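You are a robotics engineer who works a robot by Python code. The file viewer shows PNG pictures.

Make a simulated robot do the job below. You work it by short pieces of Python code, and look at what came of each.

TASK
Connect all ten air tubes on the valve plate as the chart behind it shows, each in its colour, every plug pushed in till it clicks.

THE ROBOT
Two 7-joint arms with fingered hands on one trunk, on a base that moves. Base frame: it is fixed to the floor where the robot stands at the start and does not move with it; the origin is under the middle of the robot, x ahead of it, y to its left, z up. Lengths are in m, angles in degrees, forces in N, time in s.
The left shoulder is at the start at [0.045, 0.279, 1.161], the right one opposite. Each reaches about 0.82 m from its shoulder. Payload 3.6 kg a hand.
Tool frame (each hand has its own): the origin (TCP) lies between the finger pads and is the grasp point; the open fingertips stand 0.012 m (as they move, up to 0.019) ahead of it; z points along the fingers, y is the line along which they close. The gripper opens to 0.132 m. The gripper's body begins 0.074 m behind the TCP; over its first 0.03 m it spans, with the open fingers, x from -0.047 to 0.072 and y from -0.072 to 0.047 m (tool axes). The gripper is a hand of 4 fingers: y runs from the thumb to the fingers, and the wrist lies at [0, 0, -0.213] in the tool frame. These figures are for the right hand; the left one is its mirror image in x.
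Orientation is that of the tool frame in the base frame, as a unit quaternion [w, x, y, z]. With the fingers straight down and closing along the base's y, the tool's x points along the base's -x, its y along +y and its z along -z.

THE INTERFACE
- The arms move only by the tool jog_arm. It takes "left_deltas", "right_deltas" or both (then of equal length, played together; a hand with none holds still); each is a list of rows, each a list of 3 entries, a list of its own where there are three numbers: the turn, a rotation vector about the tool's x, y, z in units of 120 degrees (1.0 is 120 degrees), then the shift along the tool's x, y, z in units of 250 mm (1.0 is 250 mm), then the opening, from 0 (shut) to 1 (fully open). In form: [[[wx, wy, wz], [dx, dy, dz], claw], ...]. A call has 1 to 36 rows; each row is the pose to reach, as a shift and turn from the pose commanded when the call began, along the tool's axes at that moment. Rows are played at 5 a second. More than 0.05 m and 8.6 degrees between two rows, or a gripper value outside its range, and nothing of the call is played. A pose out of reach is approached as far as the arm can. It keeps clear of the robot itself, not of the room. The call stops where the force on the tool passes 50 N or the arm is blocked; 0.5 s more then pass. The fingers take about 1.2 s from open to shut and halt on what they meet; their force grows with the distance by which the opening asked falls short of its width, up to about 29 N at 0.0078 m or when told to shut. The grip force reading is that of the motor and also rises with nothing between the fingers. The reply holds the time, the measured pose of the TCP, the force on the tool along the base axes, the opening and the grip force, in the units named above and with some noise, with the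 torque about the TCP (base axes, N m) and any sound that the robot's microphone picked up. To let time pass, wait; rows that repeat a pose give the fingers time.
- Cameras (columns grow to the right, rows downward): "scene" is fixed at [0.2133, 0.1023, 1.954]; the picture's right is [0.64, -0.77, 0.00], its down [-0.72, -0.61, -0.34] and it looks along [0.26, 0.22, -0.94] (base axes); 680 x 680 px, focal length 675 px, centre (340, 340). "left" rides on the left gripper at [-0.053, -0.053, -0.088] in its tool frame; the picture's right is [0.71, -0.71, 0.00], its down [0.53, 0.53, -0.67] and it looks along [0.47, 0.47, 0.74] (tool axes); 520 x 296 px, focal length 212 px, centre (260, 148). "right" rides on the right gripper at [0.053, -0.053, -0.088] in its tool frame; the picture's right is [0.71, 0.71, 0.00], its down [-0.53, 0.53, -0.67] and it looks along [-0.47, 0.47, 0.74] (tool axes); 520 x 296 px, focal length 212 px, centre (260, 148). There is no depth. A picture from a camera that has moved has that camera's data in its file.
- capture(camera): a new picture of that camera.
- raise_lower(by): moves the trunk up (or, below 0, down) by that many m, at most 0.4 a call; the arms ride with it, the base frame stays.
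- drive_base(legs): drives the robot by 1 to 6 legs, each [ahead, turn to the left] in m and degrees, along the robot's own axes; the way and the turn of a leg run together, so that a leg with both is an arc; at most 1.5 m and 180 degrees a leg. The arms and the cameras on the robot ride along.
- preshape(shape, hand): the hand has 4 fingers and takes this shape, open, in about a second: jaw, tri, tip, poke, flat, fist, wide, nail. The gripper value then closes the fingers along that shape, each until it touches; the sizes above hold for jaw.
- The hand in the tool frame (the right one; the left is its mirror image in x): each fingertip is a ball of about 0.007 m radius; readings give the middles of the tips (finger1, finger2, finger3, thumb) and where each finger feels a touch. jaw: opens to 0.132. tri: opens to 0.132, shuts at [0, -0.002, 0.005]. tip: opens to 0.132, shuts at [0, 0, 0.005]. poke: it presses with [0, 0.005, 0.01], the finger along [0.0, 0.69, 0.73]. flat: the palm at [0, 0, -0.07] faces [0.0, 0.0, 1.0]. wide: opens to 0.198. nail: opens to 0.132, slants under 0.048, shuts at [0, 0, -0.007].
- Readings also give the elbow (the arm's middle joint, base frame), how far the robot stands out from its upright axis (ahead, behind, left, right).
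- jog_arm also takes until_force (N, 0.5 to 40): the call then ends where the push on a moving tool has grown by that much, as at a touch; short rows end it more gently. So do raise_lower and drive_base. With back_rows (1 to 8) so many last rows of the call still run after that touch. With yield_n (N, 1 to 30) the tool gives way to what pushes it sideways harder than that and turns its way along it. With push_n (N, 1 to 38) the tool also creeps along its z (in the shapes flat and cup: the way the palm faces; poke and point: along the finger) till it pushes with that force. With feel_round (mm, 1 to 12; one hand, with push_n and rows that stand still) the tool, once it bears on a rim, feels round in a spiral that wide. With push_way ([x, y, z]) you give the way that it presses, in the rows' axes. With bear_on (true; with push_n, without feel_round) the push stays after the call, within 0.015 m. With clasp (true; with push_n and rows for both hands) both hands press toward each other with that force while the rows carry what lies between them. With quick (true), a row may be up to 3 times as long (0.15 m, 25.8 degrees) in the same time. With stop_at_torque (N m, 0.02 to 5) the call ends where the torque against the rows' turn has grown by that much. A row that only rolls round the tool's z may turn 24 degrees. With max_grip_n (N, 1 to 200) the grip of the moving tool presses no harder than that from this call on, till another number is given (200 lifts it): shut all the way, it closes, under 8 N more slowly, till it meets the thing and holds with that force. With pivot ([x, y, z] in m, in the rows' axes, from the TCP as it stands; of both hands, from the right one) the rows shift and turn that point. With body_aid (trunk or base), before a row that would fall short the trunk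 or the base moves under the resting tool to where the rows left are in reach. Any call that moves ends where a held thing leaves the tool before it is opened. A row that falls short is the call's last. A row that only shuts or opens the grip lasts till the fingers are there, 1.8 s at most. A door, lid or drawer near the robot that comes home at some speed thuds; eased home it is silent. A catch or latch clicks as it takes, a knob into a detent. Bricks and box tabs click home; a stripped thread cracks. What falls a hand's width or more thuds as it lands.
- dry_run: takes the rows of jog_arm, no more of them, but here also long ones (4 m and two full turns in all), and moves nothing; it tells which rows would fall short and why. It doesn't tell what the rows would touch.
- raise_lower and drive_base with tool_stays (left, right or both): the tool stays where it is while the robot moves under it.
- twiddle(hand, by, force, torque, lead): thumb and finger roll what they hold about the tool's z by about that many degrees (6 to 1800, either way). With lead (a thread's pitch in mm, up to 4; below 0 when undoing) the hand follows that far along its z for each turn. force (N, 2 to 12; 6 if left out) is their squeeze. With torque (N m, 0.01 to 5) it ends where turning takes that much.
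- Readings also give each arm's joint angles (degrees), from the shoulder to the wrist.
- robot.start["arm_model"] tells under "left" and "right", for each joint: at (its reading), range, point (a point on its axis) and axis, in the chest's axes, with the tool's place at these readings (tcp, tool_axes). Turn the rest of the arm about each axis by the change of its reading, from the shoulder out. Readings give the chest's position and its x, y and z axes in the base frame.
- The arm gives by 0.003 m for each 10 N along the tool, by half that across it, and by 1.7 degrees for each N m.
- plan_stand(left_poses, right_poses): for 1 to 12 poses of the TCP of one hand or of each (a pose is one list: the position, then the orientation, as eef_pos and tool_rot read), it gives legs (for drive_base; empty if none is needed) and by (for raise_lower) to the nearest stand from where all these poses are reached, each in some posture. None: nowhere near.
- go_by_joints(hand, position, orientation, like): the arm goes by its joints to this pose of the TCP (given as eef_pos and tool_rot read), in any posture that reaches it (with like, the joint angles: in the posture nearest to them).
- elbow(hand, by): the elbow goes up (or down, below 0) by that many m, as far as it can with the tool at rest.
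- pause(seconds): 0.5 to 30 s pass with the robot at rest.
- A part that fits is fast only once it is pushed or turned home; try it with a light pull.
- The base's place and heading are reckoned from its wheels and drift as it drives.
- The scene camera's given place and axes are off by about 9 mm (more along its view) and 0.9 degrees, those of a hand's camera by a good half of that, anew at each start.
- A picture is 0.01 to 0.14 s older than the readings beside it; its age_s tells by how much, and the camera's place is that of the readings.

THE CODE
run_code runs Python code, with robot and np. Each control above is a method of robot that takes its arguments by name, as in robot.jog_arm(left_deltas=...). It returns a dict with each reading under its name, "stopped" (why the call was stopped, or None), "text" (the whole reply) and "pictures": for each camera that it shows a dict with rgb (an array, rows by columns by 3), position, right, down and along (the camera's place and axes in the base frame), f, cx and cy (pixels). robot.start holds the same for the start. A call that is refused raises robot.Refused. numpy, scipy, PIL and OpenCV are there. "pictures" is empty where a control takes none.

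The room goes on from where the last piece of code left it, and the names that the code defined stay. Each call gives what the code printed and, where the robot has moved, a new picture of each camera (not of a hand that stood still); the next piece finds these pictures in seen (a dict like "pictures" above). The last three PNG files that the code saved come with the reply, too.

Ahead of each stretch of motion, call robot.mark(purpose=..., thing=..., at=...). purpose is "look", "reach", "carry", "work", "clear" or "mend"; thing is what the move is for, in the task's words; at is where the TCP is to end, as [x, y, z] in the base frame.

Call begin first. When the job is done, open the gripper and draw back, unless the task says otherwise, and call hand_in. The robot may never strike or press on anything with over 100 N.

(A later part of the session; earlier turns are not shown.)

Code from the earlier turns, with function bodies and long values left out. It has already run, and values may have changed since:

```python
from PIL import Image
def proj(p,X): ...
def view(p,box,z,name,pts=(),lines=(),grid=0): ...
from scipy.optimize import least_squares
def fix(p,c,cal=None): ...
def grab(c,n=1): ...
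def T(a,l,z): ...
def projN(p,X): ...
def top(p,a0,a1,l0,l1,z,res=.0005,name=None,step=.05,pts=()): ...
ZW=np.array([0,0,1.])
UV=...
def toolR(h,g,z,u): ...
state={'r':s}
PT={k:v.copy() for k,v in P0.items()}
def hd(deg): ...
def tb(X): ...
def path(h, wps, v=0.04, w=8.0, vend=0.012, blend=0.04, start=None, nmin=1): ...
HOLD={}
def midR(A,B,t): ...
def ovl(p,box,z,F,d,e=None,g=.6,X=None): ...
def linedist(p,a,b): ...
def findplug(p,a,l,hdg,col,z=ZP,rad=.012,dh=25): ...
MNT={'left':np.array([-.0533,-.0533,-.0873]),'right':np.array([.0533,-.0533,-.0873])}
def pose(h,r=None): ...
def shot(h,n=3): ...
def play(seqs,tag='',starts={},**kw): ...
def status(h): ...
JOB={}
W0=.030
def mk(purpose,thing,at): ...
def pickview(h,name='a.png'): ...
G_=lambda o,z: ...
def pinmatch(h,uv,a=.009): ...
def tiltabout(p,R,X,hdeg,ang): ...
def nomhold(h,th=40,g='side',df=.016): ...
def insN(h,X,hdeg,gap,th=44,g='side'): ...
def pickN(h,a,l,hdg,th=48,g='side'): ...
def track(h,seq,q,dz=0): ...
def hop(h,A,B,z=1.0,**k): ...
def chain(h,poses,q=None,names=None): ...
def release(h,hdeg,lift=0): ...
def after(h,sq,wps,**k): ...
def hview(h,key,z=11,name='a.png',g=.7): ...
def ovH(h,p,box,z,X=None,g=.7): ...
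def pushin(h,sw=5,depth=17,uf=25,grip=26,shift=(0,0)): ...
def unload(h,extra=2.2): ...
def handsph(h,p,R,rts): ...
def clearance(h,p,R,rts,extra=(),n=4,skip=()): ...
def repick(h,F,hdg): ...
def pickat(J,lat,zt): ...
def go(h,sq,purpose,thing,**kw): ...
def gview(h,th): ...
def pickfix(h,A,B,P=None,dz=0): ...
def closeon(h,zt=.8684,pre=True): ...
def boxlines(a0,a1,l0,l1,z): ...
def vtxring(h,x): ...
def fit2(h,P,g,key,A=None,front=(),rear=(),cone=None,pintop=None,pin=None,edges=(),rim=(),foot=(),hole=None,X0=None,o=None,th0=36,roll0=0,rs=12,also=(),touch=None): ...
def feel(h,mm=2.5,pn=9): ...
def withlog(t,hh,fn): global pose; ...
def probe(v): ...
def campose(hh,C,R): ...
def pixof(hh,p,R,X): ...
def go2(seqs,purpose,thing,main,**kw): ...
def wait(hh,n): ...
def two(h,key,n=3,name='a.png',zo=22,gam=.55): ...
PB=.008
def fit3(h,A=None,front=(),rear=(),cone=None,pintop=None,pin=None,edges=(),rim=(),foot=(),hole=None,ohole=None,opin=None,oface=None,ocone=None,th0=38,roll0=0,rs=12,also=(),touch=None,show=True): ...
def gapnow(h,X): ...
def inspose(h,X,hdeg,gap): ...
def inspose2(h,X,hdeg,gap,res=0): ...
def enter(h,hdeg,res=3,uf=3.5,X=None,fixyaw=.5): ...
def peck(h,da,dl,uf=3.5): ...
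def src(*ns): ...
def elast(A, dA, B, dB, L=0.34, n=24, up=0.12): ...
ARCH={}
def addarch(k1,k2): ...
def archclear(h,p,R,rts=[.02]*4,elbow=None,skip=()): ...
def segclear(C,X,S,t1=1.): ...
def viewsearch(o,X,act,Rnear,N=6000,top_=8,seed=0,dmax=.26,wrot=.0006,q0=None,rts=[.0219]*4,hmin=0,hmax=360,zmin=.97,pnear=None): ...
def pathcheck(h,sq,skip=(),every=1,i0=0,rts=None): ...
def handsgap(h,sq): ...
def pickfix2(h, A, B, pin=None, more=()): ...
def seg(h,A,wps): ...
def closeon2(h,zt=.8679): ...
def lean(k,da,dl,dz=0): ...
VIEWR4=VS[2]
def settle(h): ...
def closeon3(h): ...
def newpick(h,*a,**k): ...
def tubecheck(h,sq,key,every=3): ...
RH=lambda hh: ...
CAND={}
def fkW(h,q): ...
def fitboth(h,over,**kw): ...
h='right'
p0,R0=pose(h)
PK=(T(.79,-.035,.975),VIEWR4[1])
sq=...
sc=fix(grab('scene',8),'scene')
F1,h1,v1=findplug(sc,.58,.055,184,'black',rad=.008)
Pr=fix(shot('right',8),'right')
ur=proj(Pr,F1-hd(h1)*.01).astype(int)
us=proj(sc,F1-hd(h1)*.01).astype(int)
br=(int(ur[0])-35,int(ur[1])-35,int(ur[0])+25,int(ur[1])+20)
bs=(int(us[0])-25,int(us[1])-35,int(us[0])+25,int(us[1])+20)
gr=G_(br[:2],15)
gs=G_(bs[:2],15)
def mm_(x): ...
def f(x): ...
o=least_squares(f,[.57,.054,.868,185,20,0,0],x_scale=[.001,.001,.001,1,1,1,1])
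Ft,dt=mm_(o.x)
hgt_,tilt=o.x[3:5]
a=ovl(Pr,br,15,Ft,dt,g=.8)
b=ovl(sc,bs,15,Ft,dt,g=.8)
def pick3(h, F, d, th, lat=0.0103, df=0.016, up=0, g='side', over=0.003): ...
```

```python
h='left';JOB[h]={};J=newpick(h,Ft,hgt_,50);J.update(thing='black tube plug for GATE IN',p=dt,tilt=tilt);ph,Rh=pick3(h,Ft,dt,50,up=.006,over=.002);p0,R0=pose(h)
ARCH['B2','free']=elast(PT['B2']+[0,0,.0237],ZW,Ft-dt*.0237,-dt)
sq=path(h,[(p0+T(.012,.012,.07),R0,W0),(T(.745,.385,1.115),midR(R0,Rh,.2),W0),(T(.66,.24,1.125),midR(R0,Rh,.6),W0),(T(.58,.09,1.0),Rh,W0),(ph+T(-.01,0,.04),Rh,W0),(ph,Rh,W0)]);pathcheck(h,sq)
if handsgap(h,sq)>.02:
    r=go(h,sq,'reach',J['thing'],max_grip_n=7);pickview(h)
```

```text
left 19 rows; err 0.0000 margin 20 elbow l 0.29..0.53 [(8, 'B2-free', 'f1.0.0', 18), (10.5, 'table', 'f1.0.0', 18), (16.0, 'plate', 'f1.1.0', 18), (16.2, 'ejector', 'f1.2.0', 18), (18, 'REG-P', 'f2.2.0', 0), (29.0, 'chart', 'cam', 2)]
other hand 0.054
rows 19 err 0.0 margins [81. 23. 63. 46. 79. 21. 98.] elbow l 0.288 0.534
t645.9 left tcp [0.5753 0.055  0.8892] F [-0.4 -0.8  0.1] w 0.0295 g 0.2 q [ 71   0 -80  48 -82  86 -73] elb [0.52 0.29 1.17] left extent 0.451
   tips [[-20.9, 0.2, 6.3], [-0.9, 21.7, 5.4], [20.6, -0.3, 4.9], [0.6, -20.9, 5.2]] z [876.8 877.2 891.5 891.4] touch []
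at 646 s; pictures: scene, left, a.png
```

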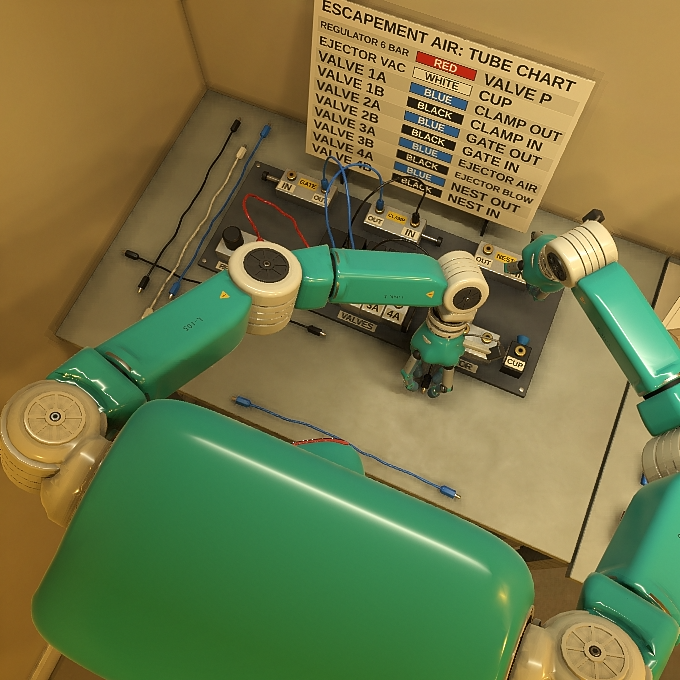

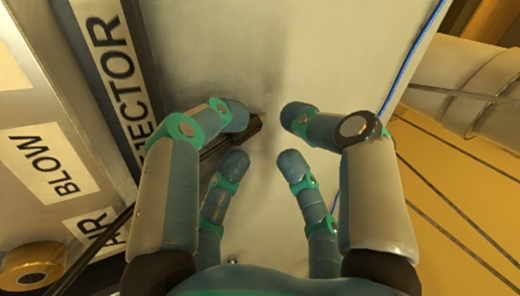

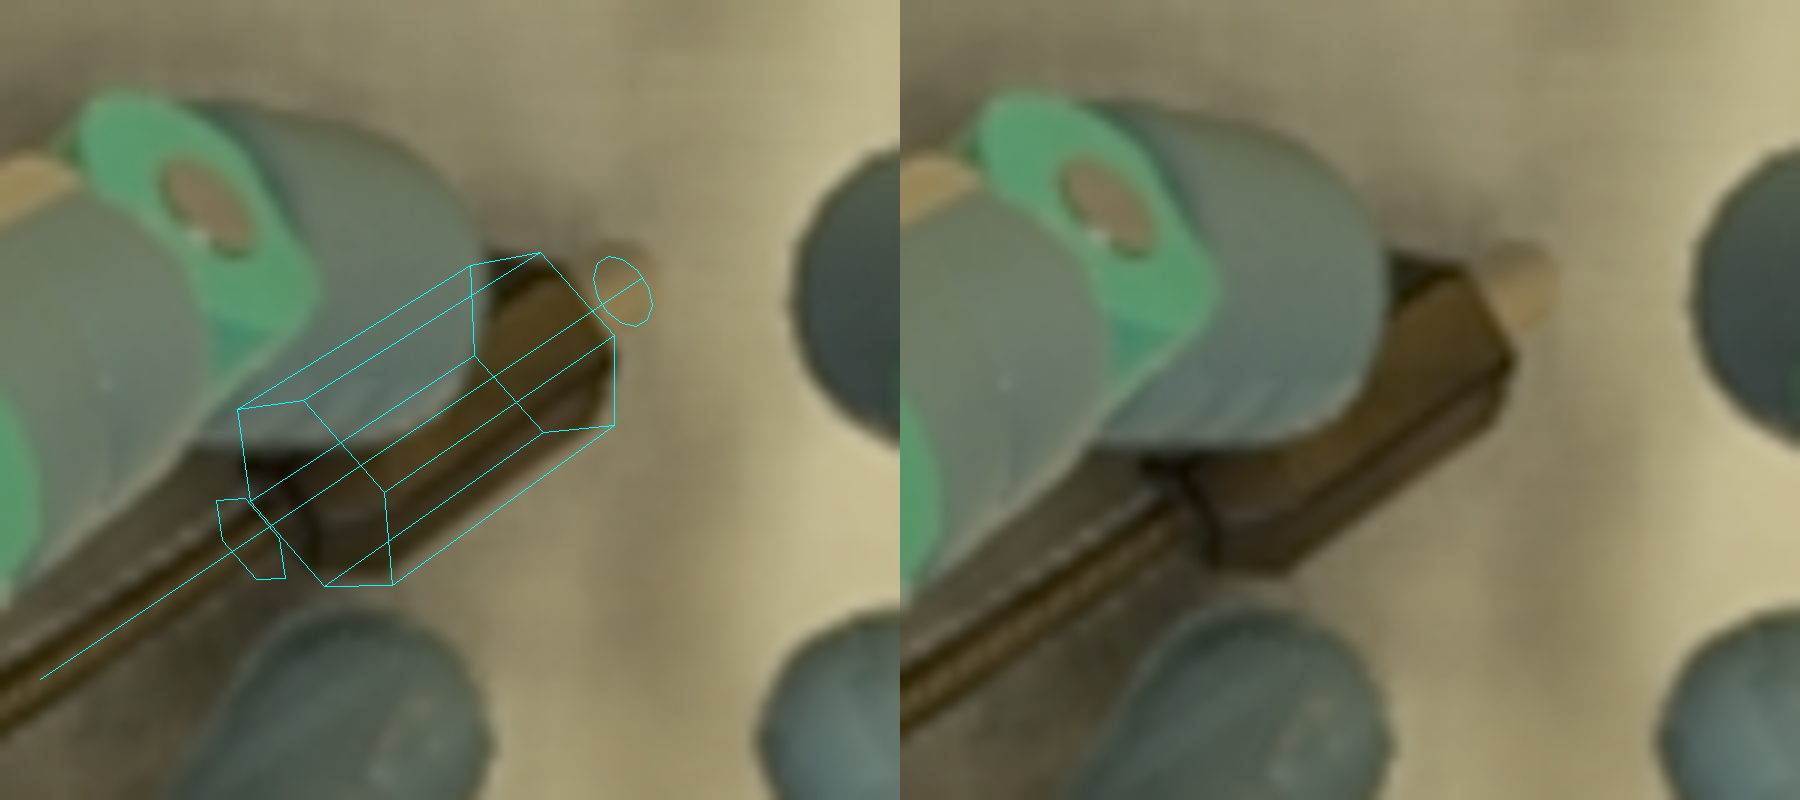

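```python
def closeon4(h,F,d,th,over=.002,df=.016):
    P_=lambda lat,up=0:pick3(h,F,d,th,lat,df,up,over=over)
    q=[(*P_(.0125,.002),W0),(*P_(.0125),.025),(*P_(.0112),.019),(*P_(.0100),.014)];q+=[(*q[-1][:2],0)]*2
    mk('reach',JOB[h]['thing'],q[-1][0]);r=play({h:q},max_grip_n=7);status(h);gview(h,th);return r
r=closeon4(h,Ft+T(0,-.0003,0),dt,50)
```

```text
t652.4 left tcp [0.5773 0.0513 0.8835] F [-0.2 -0.1 -0.3] w 0.0189 g 6.8 q [ 71  -1 -80  45 -82  86 -75] elb [0.51 0.28 1.17] left extent 0.452
   tips [[-13.9, -0.5, 3.7], [0.2, 15.4, 3.5], [8.6, 0.2, 1.5], [-0.9, -10.4, 2.0]] z [875.9 875.6 884.8 884.7] touch [[-12, 4, 6], [-4, 13, 5], None, None]
at 654 s; pictures: scene, left, a.png
```

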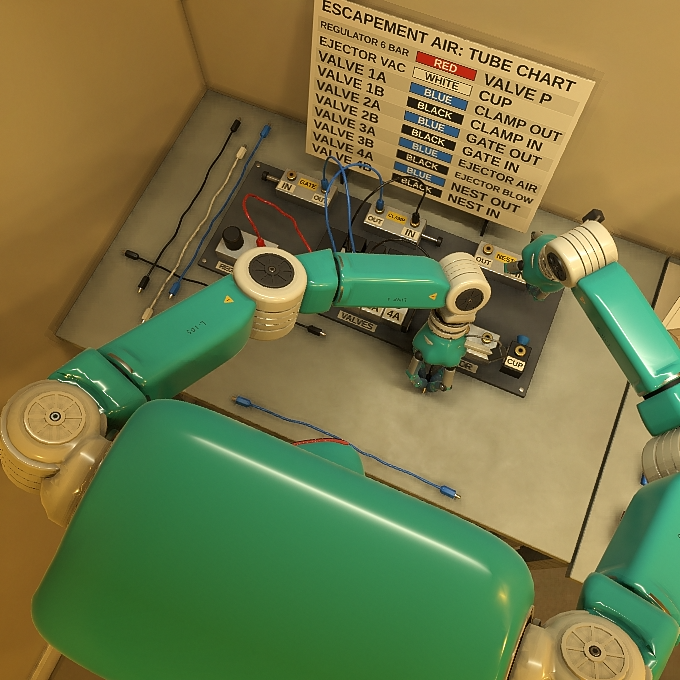

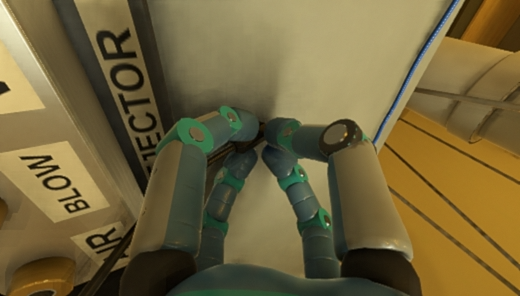

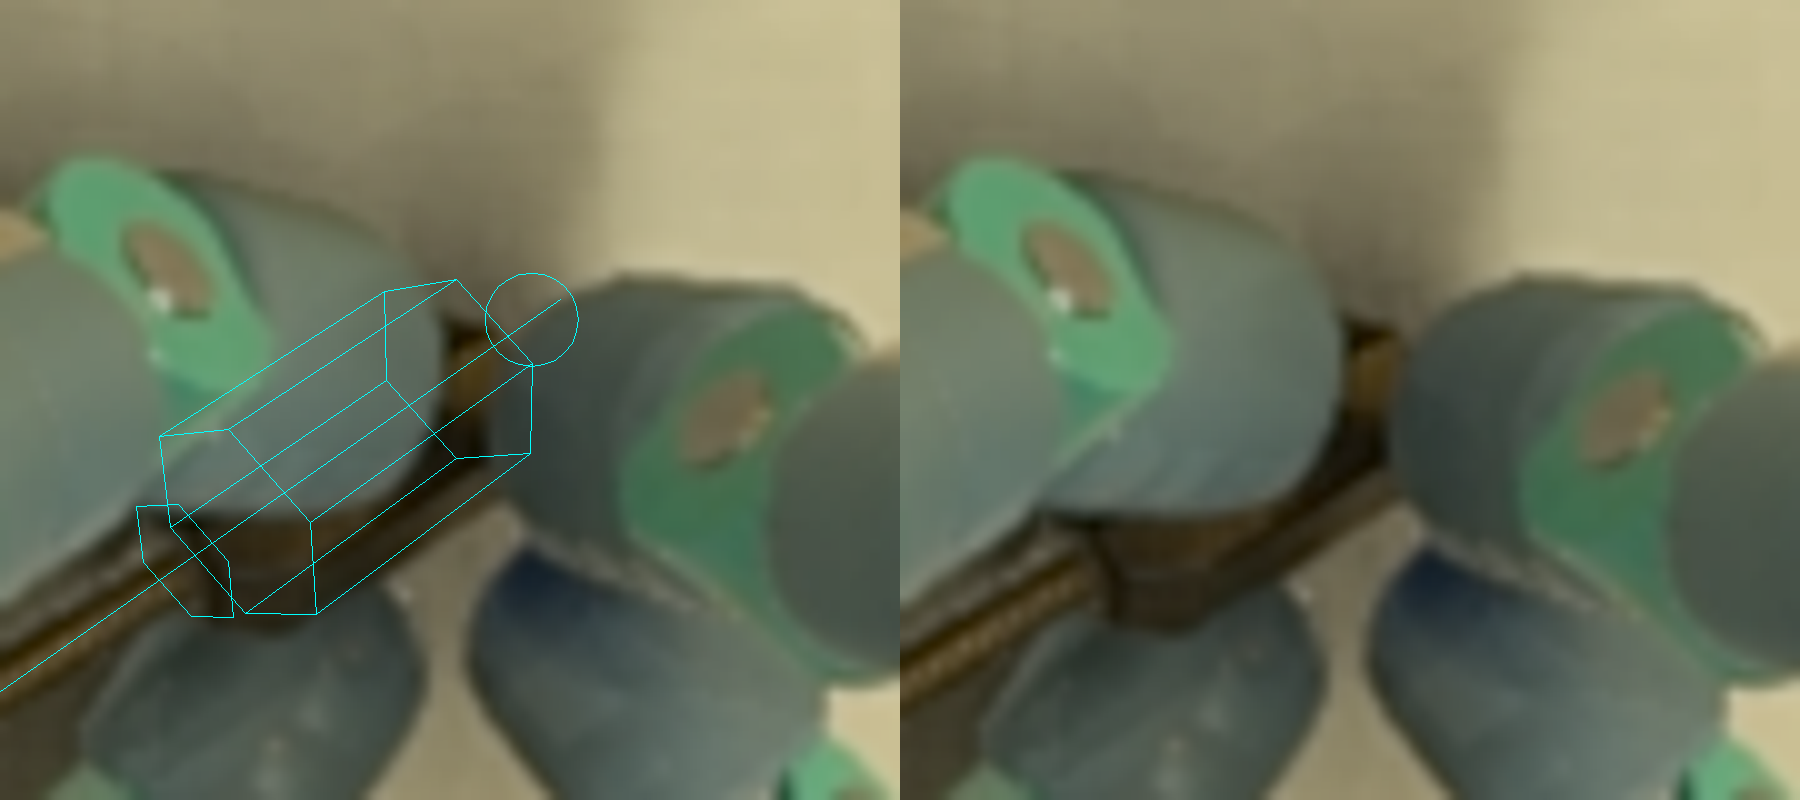

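```python
ARCH.pop(('B2','free'),None);HOLD[h]=nomhold(h,41);HOLD[h]['x'][4]=-15;JOB[h]['thing']='black tube plug into GATE IN';p0,R0=pose(h);q0=np.array(state['r'][h+'_joint angles']);OFFL=T(.001,-.002,.0013)
RH=lambda hh:inspose2(h,PT['GI'],hh,.008,2)[1]
for hv,he in[(190,138),(180,140),(195,135)]:
    ph,Rh=inspose2(h,PT['GI']+OFFL,he,.008,2);Rv=RH(hv)
    sq=path(h,[(p0+T(-.004,0,.045),R0,0),(T(.60,.10,1.02),midR(R0,Rv,.3),0),(T(.675,.19,1.115),midR(R0,Rv,.7),0),(T(.76,.31,1.125),Rv,0),(T(.815,.405,1.08),RH((hv+he)/2-4),0),(ph+T(0,.004,.06),Rh,0),(ph,Rh,0)],v=.035);CAND[hv,he]=sq
    Q,E,EL,M=track(h,sq,q0);print(hv,he,Q[-1].round().astype(int),Q[len(sq)//2::2,4:].round().astype(int).tolist());pathcheck(h,sq,i0=3)
tubecheck(h,sq,'B2',3)
VS=viewsearch('right',PT['GI'],(ph,Rh),[pose('right')[1],VIEWR4[1]],N=60000,hmin=235,hmax=275,dmax=.36,zmin=.96,pnear=pose('right')[0],top_=6)
```

```text
190 138 [  42   50  -44   64  -83   41 -172] [[-129, 86, -43], [-138, 73, -52], [-131, 48, -77], [-103, 30, -121], [-69, 33, -172], [-79, 39, -172]]
left 23 rows; err 0.0233 margin 0 elbow l 0.29..0.62 [(13, 'REG-P', 'cam', 19), (19.6, 'GI', 'f4.0.0', 22), (26.0, 'gate', 'f4.1.0', 22), (40.7, 'chart', 'f2.0.0', 18), (45, 'A1-CO', 'f4.1.0', 13), (47.9, 'GO', 'f1.0.5', 22)]
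180 140 [  46   54  -54   67  -78   34 -172] [[-130, 78, -53], [-136, 62, -64], [-120, 39, -97], [-85, 29, -147], [-71, 31, -172], [-78, 34, -172]]
left 22 rows; err 0.0113 margin 0 elbow l 0.29..0.62 [(13, 'REG-P', 'cam', 18), (19.6, 'GI', 'f4.0.0', 21), (26.0, 'gate', 'f4.1.0', 21), (41.5, 'chart', 'f2.0.0', 17), (44, 'A1-CO', 'f4.1.0', 13), (47.5, 'GO', 'f1.0.5', 21)]
195 135 [  40   46  -34   61  -87   48 -172] [[-135, 87, -40], [-138, 66, -57], [-127, 43, -84], [-96, 28, -130], [-72, 40, -172], [-85, 47, -172]]
left 24 rows; err 0.0434 margin 0 elbow l 0.29..0.62 [(14, 'REG-P', 'cam', 20), (19.6, 'GI', 'f4.0.0', 23), (26.0, 'gate', 'f4.1.0', 23), (41.9, 'chart', 'f2.0.5', 18), (43, 'A1-CO', 'f4.1.2', 14), (48.6, 'GO', 'f1.0.2', 23)]
0 [0.575 0.051 0.907] span 0.222 len 0.340 min radius 0.076 top 1.011 [('REG-P', 89), ('A1-CO', 59), ('B1-CI', 38), ('A2-GO', 40)]
3 [0.594 0.088 0.998] span 0.188 len 0.340 min radius 0.066 top 1.073 [('REG-P', 89), ('A1-CO', 59), ('B1-CI', 38), ('A2-GO', 37)]
6 [0.639 0.146 1.069] span 0.174 len 0.340 min radius 0.058 top 1.124 [('REG-P', 89), ('A1-CO', 59), ('B1-CI', 6), ('A2-GO', 32)]
9 [0.693 0.215 1.117] span 0.195 len 0.340 min radius 0.049 top 1.157 [('REG-P', 89), ('A1-CO', 55), ('B1-CI', 14), ('A2-GO', 45)]
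12 [0.752 0.299 1.124] span 0.223 len 0.340 min radius 0.043 top 1.172 [('REG-P', 89), ('A1-CO', 59), ('B1-CI', 38), ('A2-GO', 30)]
15 [0.795 0.37  1.097] span 0.244 len 0.340 min radius 0.046 top 1.148 [('REG-P', 89), ('A1-CO', 59), ('B1-CI', 23), ('A2-GO', 18)]
18 [0.821 0.417 1.047] span 0.250 len 0.340 min radius 0.054 top 1.107 [('REG-P', 86), ('A1-CO', 23), ('B1-CI', 5), ('A2-GO', 2)]
21 [0.829 0.432 0.971] span 0.235 len 0.340 min radius 0.083 top 1.061 [('REG-P', 83), ('A1-CO', 9), ('B1-CI', 8), ('A2-GO', 13)]
0 cost 0.288 az 263 el 32 d 0.338 rot 26 [57. 28.] tcp [0.777 0.17  0.979] z [ 0.47  0.34 -0.82] ('B2', 50.1, 'f3.1.0') ('B1-CI', 31, 'f4.2.0') [  67    9  -62   66 -136   59   20] [ 0.53 -0.15  1.16]
1 cost 0.290 az 261 el 27 d 0.350 rot 15 [ 35. 144.] tcp [0.777 0.156 0.962] z [ 0.54  0.09 -0.84] ('coil', 34.2, 'f2.0.0') ('B1-CI', 30, 'f4.1.0') [  69    4  -66   60 -146   70   50] [ 0.52 -0.12  1.17]
2 cost 0.291 az 261 el 27 d 0.358 rot 14 [45. 64.] tcp [0.761 0.151 0.967] z [ 0.45  0.29 -0.84] ('coil', 39.1, 'f2.0.0') ('A2-GO', 45, 'f3.2.0') [  64   11  -62   71 -138   64   36] [ 0.52 -0.16  1.15]
3 cost 0.293 az 257 el 30 d 0.348 rot 9 [36. 99.] tcp [0.746 0.169 0.978] z [ 0.46  0.11 -0.88] ('B2', 43.2, 'f3.0.2') ('A2-GO', 16, 'f3.2.0') [  70    4  -65   66 -140   76   50] [ 0.53 -0.12  1.17]
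4 cost 0.302 az 255 el 34 d 0.346 rot 22 [ 26. 162.] tcp [0.757 0.169 0.988] z [ 0.55 -0.11 -0.83] ('B2', 49.7, 'f3.1.0') ('A2-GO', 17, 'f3.2.2') [  75   -4  -69   55 -146   82   57] [ 0.52 -0.07  1.19]
5 cost 0.303 az 261 el 28 d 0.343 rot 18 [77. 44.] tcp [0.733 0.19  0.993] z [ 0.14  0.37 -0.92] ('B2', 55.0, 'f2.0.0') ('A2-GO', 12, 'f3.1.2') [  73    6  -60   57 -111   68   40] [ 0.53 -0.13  1.19]
1390 candidates {'chart': 32, 'A1-CO': 39, 'B1': 30, 'B1-CI': 33, 'A2-GO': 50, 'CO': 4, 'B2': 13, 'REG-P': 5, 'A2': 3, 'P': 3, 'ik': 2, 'A1': 1}
at 656 s; pictures: none, as the robot has not moved
```

```python
he=140;ph,Rh=inspose2(h,PT['GI']+OFFL,he,.008,2);Rv=RH(190)
qa=track(h,[(T(.76,.31,1.12),Rv,0)]*4,np.array([85,40,-112,85,-140,65,-45.]))[0][-1];qb=track(h,[(ph+[0,0,.02],Rh,0)]*4,np.array([80,53,-125,68,-145,-13,-64.]))[0][-1];print(qa.round(),qb.round())
W=[fkW(h,qa+(qb-qa)*t) for t in(.25,.5,.75,.9)]
for p,R in W:print(tb(p).round(3),tb(R[:,2]).round(2),tb(R@HOLD[h]['d']).round(2),archclear(h,p,R,[.013,.013,.004,.006])[0],clearance(h,p,R,[.013,.013,.004,.006],n=1))
for pts in [[(.80,.37,1.10),(.82,.415,1.055),(.828,.432,1.005)],[(.795,.36,1.095),(.82,.41,1.04),(.828,.43,.99)]]:
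    sq=path(h,[(p0+T(-.004,0,.045),R0,0),(T(.60,.10,1.02),midR(R0,Rv,.3),0),(T(.675,.19,1.11),midR(R0,Rv,.7),0),(T(.755,.30,1.12),Rv,0)]+[(T(*x),R,0) for x,(p,R) in zip(pts,W)]+[(ph+[0,0,.02],Rh,0),(ph,Rh,0)],v=.035);CAND[pts[0]]=sq
    Q,E,EL,M=track(h,sq,q0);print(Q[-1].round().astype(int),Q[len(sq)//2::2,4:].round().astype(int).tolist());pathcheck(h,sq,i0=3)
```

```text
[ 107.   54. -111.  114. -131.   63.  -25.] [  84.   56. -126.   69. -149.  -19.  -62.]
[0.805 0.321 1.075] [ 0.71 -0.04 -0.7 ] [-0.07 -0.05 -1.  ] ('A1-CO', 7, 'f4.1.2') [('chart', 63.1, 'f2.0.0')]
[0.835 0.347 1.035] [ 0.69 -0.2  -0.69] [-0.07 -0.05 -1.  ] ('A2-GO', -2, 'f4.0.8') [('chart', 29.8, 'f2.1.0')]
[0.843 0.385 0.997] [ 0.65 -0.34 -0.68] [-0.05 -0.02 -1.  ] ('A2-GO', 18, 'f1.1.0') [('chart', 17.6, 'f2.1.0')]
[0.837 0.411 0.975] [ 0.6  -0.42 -0.68] [-0.04  0.   -1.  ] ('REG-P', 28, 'cam') [('chart', 22.1, 'f2.1.0')]
[  46   54  -55   67  -77   34 -172] [[-131, 86, -42], [-138, 74, -50], [-132, 53, -68], [-118, 33, -97], [-85, 25, -147], [-73, 31, -172]]
left 23 rows; err 0.0122 margin 0 elbow l 0.29..0.62 [(17, 'REG-P', 'cam', 19), (19.6, 'GI', 'f4.0.0', 22), (26.0, 'gate', 'f4.1.0', 22), (41, 'A1-CO', 'f4.0.8', 13), (43.8, 'chart', 'f2.0.0', 17), (47.5, 'GO', 'f1.0.5', 22)]
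[  46   54  -55   67  -77   34 -172] [[-131, 86, -42], [-138, 74, -50], [-133, 52, -68], [-121, 32, -94], [-86, 24, -146], [-72, 31, -172]]
left 23 rows; err 0.0122 margin 0 elbow l 0.29..0.61 [(19, 'REG-P', 'cam', 19), (19.6, 'GI', 'f4.0.0', 22), (26.0, 'gate', 'f4.1.0', 22), (38, 'A1-CO', 'f4.0.8', 13), (43.0, 'chart', 'f2.0.5', 17), (45, 'A2-GO', 'f4.0.8', 13)]
at 656 s; pictures: none, as the robot has not moved
```

```python
he=165;ph,Rh=inspose2(h,PT['GI']+OFFL,he,.008,2);Rv=RH(180)
sqL=path(h,[(p0+T(-.004,0,.045),R0,0),(T(.60,.10,1.02),midR(R0,Rv,.3),0),(T(.675,.19,1.11),midR(R0,Rv,.7),0),(T(.765,.30,1.12),Rv,0),(T(.825,.395,1.065),RH(172),0),(ph+T(.003,0,.045),Rh,0),(ph,Rh,0)],v=.035)
Q,E,EL,M=track(h,sqL,q0);print(Q[-1].round().astype(int),EL[-8:,1].round(3));pathcheck(h,sqL,i0=3)
for res in(2,6,10):
    p,R=inspose2(h,PT['GI'],he,-.011,res);print(res,track(h,[(p,R,0)]*3,Q[-1])[0][-1].round(),archclear(h,p,R,[.013,.013,.004,.006])[:2])
VIEWR5=VS[2];print('view',segclear(VIEWR5[0]+VIEWR5[1]@MNT['right'],PT['GI']+[0,0,.006],handsph(h,ph,Rh,[.013,.013,.004,.006])))
pR,RR=pose('right');sqR=wait('right',13)+path('right',[((pR+VIEWR5[0])/2+[0,0,.008],midR(RR,VIEWR5[1],.5),W0),(VIEWR5[0],VIEWR5[1],W0)]);pathcheck('right',sqR)
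```

```text
[  53   59  -73   83 -137   27  -88] [0.589 0.598 0.603 0.606 0.606 0.603 0.6   0.597]
left 22 rows; err 0.0000 margin 24 elbow l 0.29..0.61 [(6, 'REG-P', 'palm', 21), (19.7, 'GI', 'f4.0.0', 21), (26.0, 'gate', 'f4.1.0', 21), (32, 'A1-CO', 'f4.1.8', 14), (38, 'A2-GO', 'f4.1.0', 14), (38.9, 'chart', 'f2.1.0', 17)]
2 [  52.   57.  -73.   80. -139.   25.  -88.] [('REG-P', 5, 'palm'), ('A2-GO', 40, 'f1.1.8')]
6 [  54.   56.  -74.   79. -129.   29.  -96.] [('REG-P', 6, 'palm'), ('A2-GO', 38, 'f1.2.0')]
10 [  56.   55.  -74.   77. -121.   32. -103.] [('REG-P', 10, 'palm'), ('A2-GO', 35, 'f1.2.0')]
view 0.012917763566467583
right 21 rows; err 0.0000 margin 26 elbow l -0.28..-0.16 [(39.1, 'coil', 'f2.0.0', 20), (39.5, 'B4', 'f2.0.5', 20), (45, 'A2-GO', 'f3.2.0', 20), (45.6, 'valve', 'f2.0.0', 20), (47, 'B1-CI', 'f4.1.0', 20), (55.5, 'chart', 'cam', 15)]
at 656 s; pictures: none, as the robot has not moved
```

```python
for he in(172,178,184):
    ph,Rh=inspose2(h,PT['GI']+OFFL,he,.008,2);Rv=RH(he+8)
    sqL=path(h,[(p0+T(-.004,0,.045),R0,0),(T(.60,.10,1.02),midR(R0,Rv,.3),0),(T(.675,.19,1.11),midR(R0,Rv,.7),0),(T(.77,.30,1.115),Rv,0),(T(.828,.39,1.06),RH(he+4),0),(ph+T(.003,0,.045),Rh,0),(ph,Rh,0)],v=.035);CAND[he]=sqL
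    Q,E,EL,M=track(h,sqL,q0);print(he,Q[-1].round().astype(int),EL[-8:,1].round(3));pathcheck(h,sqL,i0=3)
Pw=view(sc,(0,0,330,420),3,'a.png',lines=[projN(sc,np.array([T(a_,l_,.8605) for a_ in(.4,1.0)]))[0] for l_ in(.68,.70)]+[projN(sc,np.array([T(1.0,.69,z) for z in(.8605,1.4)]))[0]])
```

```text
172 [  53   57  -73   85 -147   34  -74] [0.581 0.589 0.594 0.599 0.6   0.598 0.595 0.592]
left 22 rows; err 0.0000 margin 17 elbow l 0.29..0.60 [(-3, 'REG-P', 'palm', 21), (19.8, 'GI', 'f4.0.0', 21), (25, 'A1-CO', 'f4.1.8', 14), (26.0, 'gate', 'f4.1.0', 21), (31, 'A2-GO', 'f4.1.0', 14), (39.3, 'chart', 'f2.1.0', 17)]
178 [  55   56  -75   87 -152   40  -65] [0.571 0.58  0.586 0.591 0.594 0.592 0.588 0.586]
left 22 rows; err 0.0000 margin 12 elbow l 0.29..0.59 [(-6, 'REG-P', 'palm', 20), (19, 'A1-CO', 'cam', 17), (19.8, 'GI', 'f4.0.0', 21), (26.0, 'gate', 'f4.1.0', 21), (29, 'A2-GO', 'f4.1.0', 14), (40.1, 'GO', 'f1.1.0', 21)]
184 [  57   55  -77   87 -154   46  -56] [0.559 0.569 0.576 0.582 0.585 0.584 0.58  0.578]
left 22 rows; err 0.0000 margin 9 elbow l 0.29..0.59 [(-10, 'REG-P', 'palm', 21), (13, 'A1-CO', 'cam', 18), (19.9, 'GI', 'f4.0.0', 21), (21, 'A2-GO', 'cam', 18), (26.0, 'gate', 'f4.1.0', 21), (39.4, 'GO', 'f4.1.0', 21)]
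at 656 s; pictures: a.png
```

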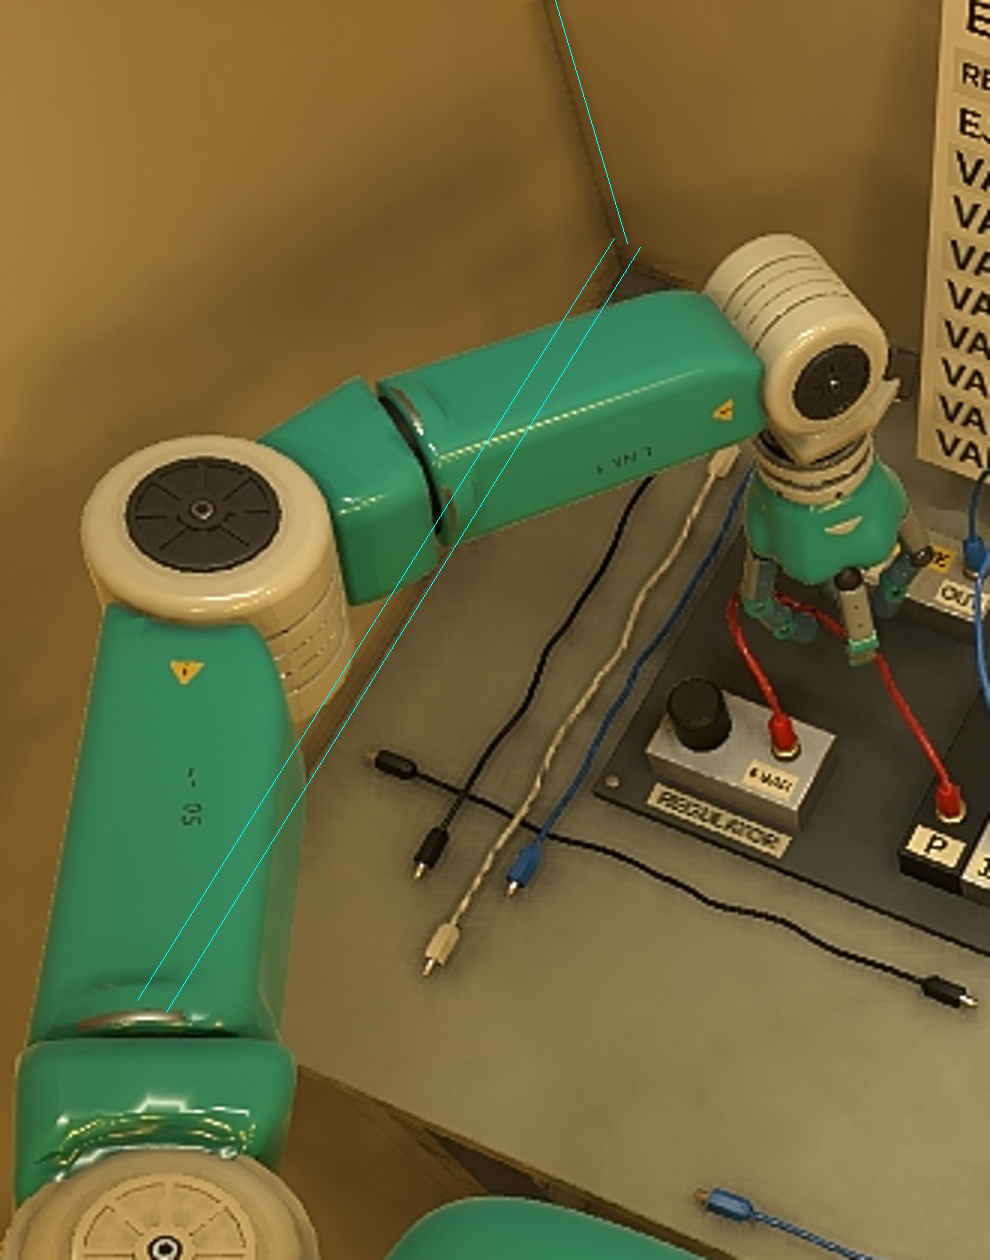

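```python
r=go2({'left':CAND[172],'right':sqR},'carry',JOB[h]['thing'],'left',max_grip_n=9)
if r:two(h,'GI')
```

```text
left rows 22 err 0.0 margins [84. 24. 67. 30. 17. 28. 96.] elbow l 0.292 0.6
right rows 22 err 0.0 margins [106.  34.  85.  66.  26.  41. 136.] elbow l -0.275 -0.164
hands apart 0.053
t662.5 left tcp [0.8246 0.4261 0.9384] F [-0.6  0.2  0. ] w 0.0192 g 9.3 q [  61   59  -86   86 -149   30  -63] elb [0.46 0.59 1.23] left extent 0.664
   tips [[-13.1, 0.1, 4.5], [0.1, 14.0, 4.1], [5.8, 0.7, 0.4], [0.0, -8.7, 0.8]] z [942.1 942.7 935.4 933.4] touch [[-13, 4, 9], [-4, 11, 8], None, None]
at 665 s; pictures: scene, right, left, a.png
```

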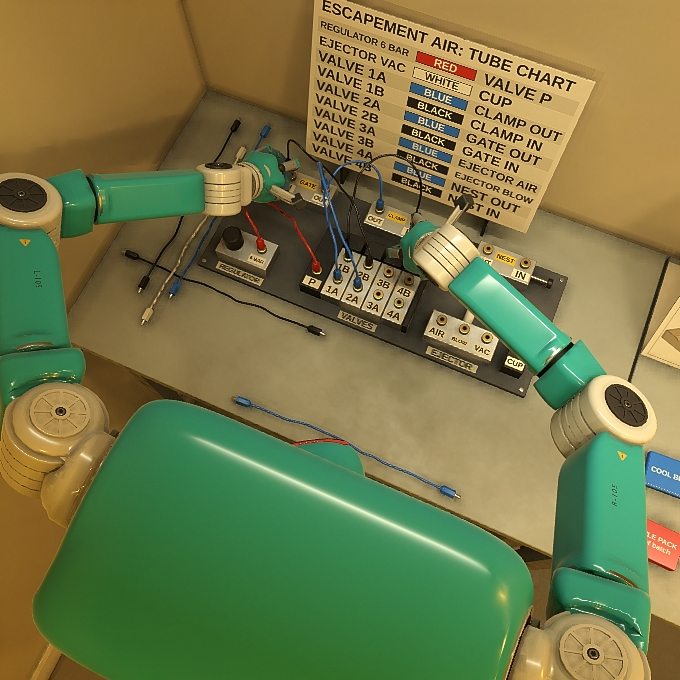

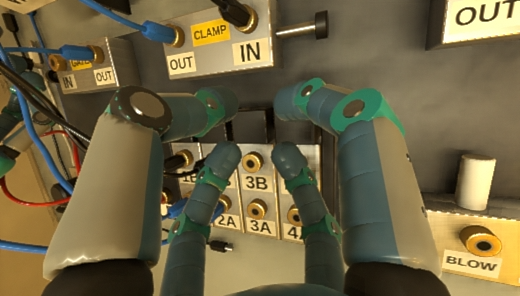

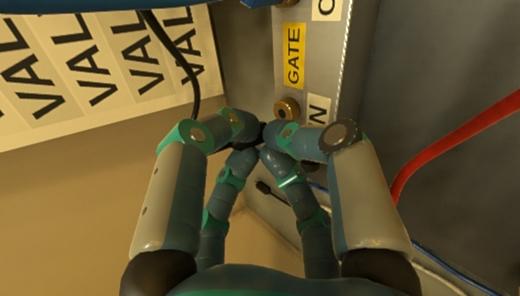

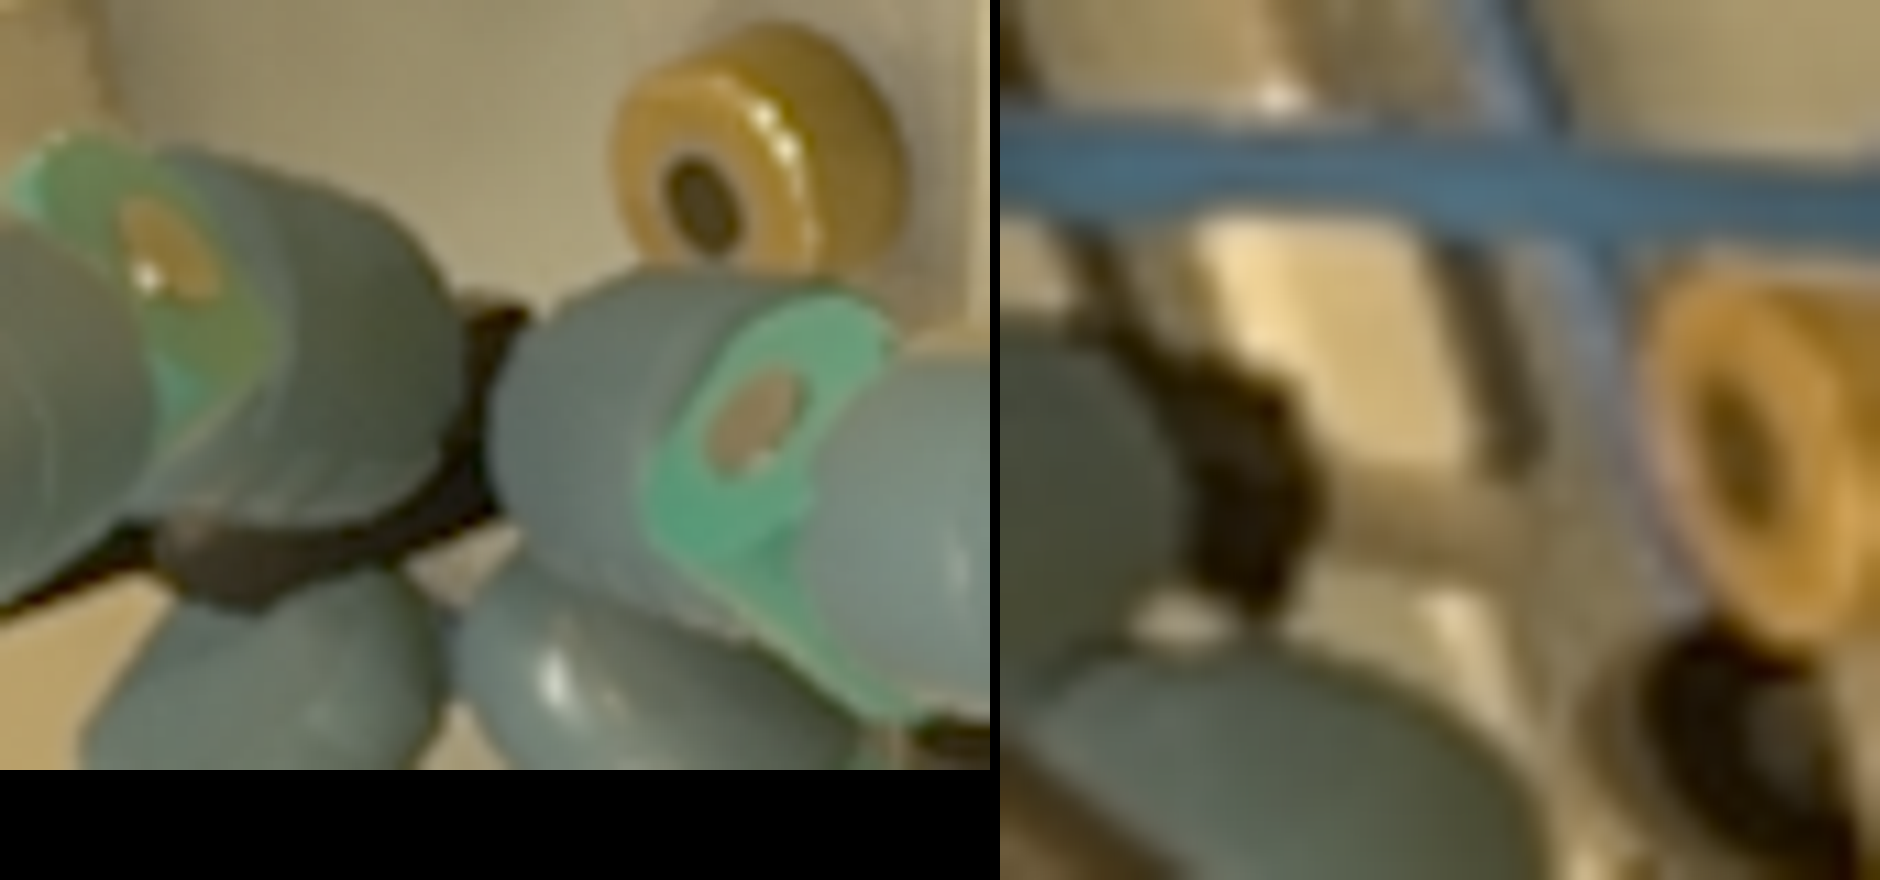

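```python
X=fitboth(h,[(298,378),(327,500),(277,625)],A=(255,608),front=[(180,(527,312))],edges=[(60,(400,558)),(60,(480,520))],rim=[(612,160),(690,70),(770,115),(815,230)],foot=[(790,22),(870,90),(908,190)],hole=(702,207),ohole=(742,455),opin=(452,528),th0=35,roll0=-10,rs=15)
```

```text
theta 32.9 u 0.3 z 16.3 w 0.3 (tips 0.4) roll -11.8 yaw 2.2 | pinch 14.9 behind the face, 4.7 over the axis socket [ 1.9 -1.6 -1. ] rms 0.66 max 1.4
pin tip - hole (mm) [-3.9  3.4  8.2] tilt 10.4 top leans [ 0.17 -0.06]
theta 32.5 u 0.5 z 16.1 w 0.3 (tips 0.4) roll -9.5 yaw 3.2 | pinch 14.8 behind the face, 4.5 over the axis socket [ 1.6 -1.8 -0.6] rms 0.68 max 1.4
pin tip - hole (mm) [-3.9  3.8  7.9] tilt 11.0 top leans [ 0.18 -0.07]
at 665 s; pictures: a.png
```

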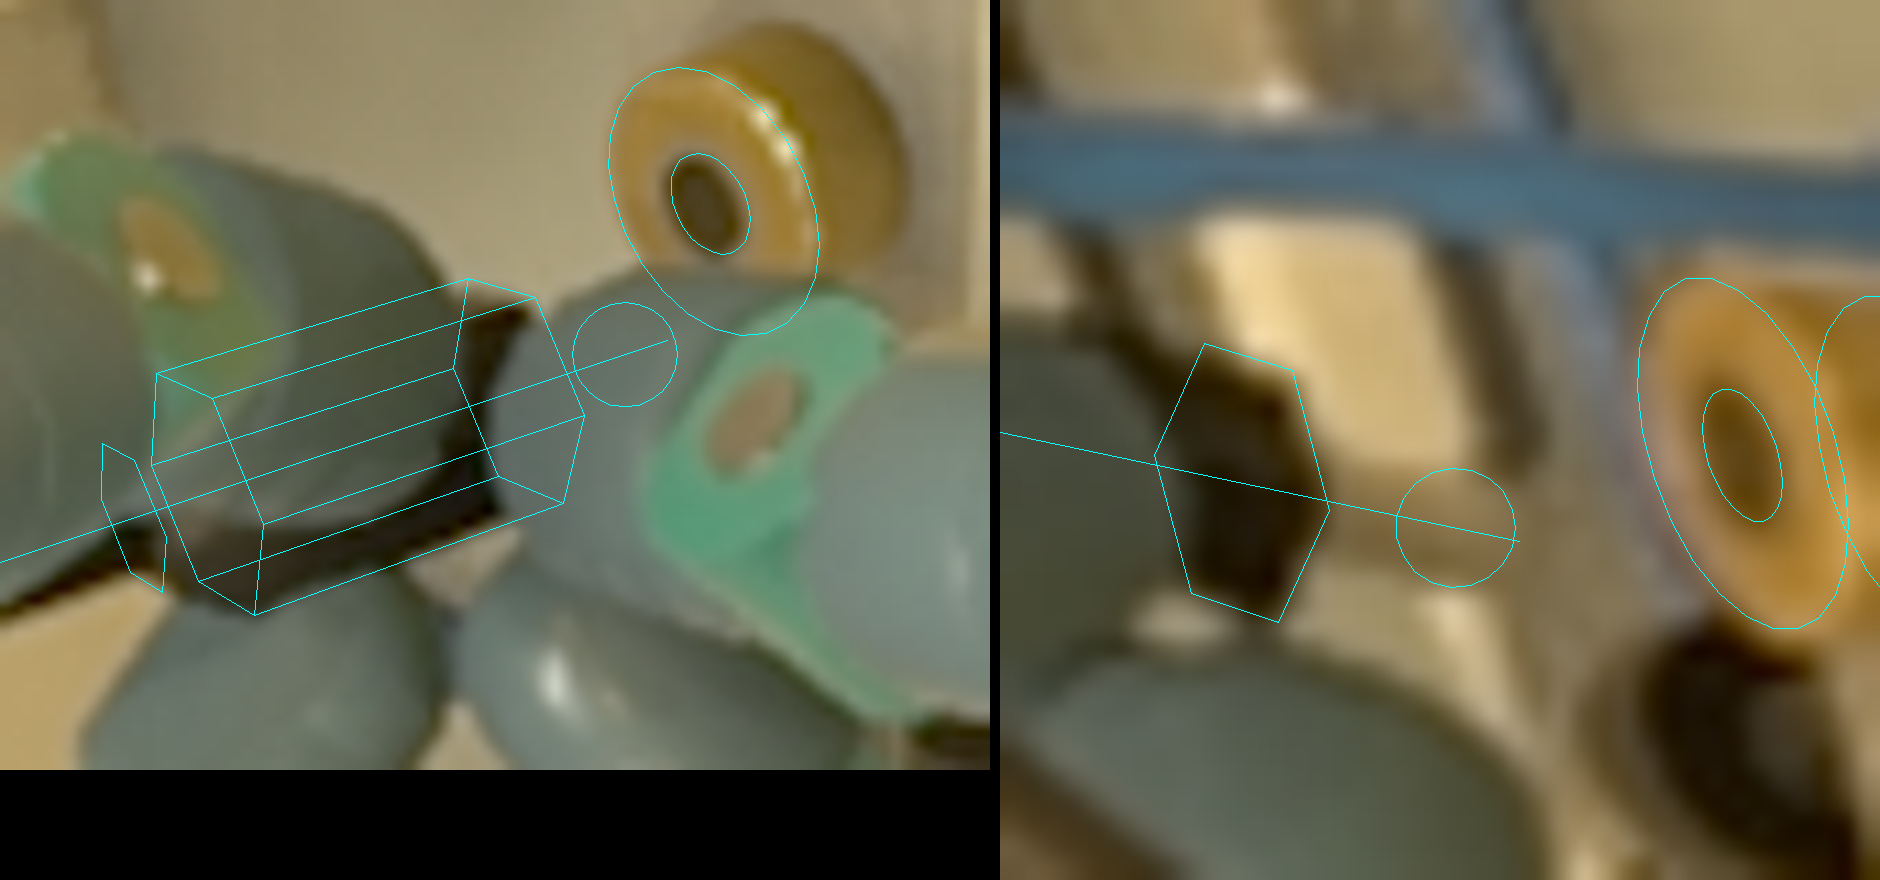

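```python
v=enter(h,172,res=9);two(h,'GI',n=2)
```

```text
>> stopped in row 8 (left hand): the force on the tool changed by as much as was asked; the commanded pose now lies on the row's line, as far along as the tool got
t667.0 left tcp [0.8283 0.4215 0.9276] F [ 0.4 -1.1 -0.5] w 0.0192 g 9.2 q [  58   57  -82   84 -155   31  -59] elb [0.46 0.59 1.21] left extent 0.657
   tips [[-13.1, 0.1, 4.5], [0.1, 14.0, 4.1], [5.8, 0.7, 0.4], [0.0, -8.7, 0.8]] z [931.8 932.  924.5 922.5] touch [[-12, 4, 8], [-4, 12, 8], None, None]
pin tip - hole (mm) [ 0.5 -0.8 -2.5] tilt 9.1 top leans [ 0.15 -0.05]
at 669 s; pictures: scene, left, a.png
```

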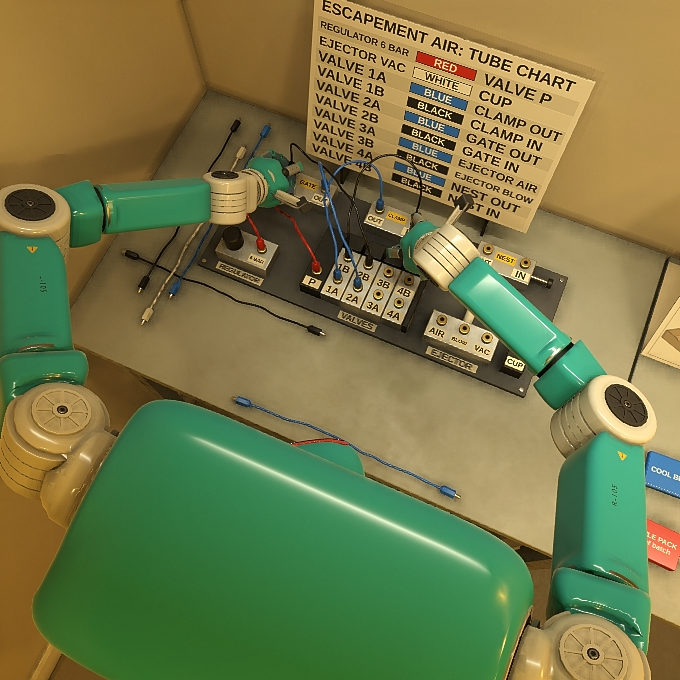

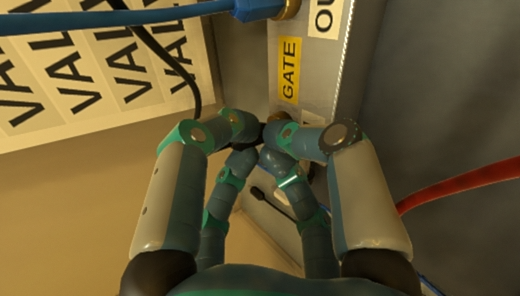

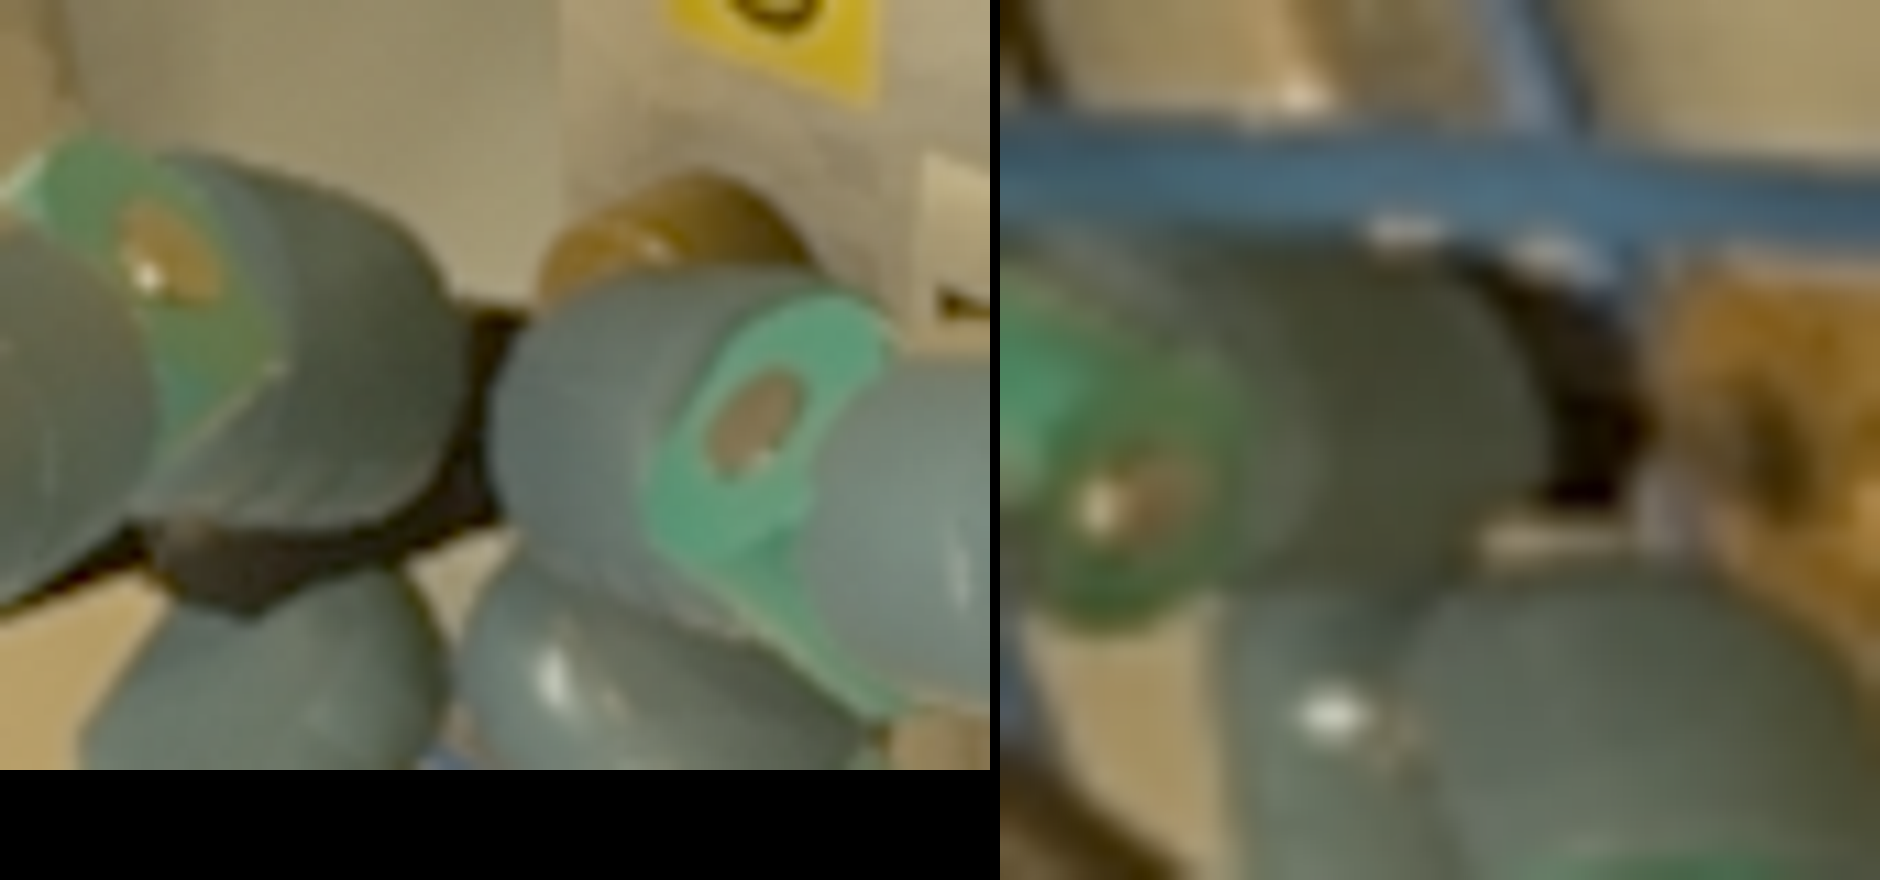

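```python
old=dict(HOLD[h]);Xo=JOB[h]['X'].copy()
X=fit3(h,A=(248,617),front=[(180,(527,312))],edges=[(60,(400,562)),(60,(480,524))],rim=[(540,280),(590,222),(625,218),(675,258)],foot=[(700,172),(770,205),(815,262)],ohole=(755,455),over=[(615,287),(648,415),(605,505)],th0=33,roll0=-10)
```

```text
theta 32.1 u 0.5 z 16.4 w 0.2 (tips 0.4) roll -16.0 yaw 0.3 | pinch 14.9 behind the face, 4.9 over the axis socket [ 0.4 -3.1  1. ] rms 0.53 max 1.1
pin tip - hole (mm) [ 1.7  0.  -4.3] tilt 9.3 top leans [ 0.16 -0.  ]
at 669 s; pictures: a.png
```

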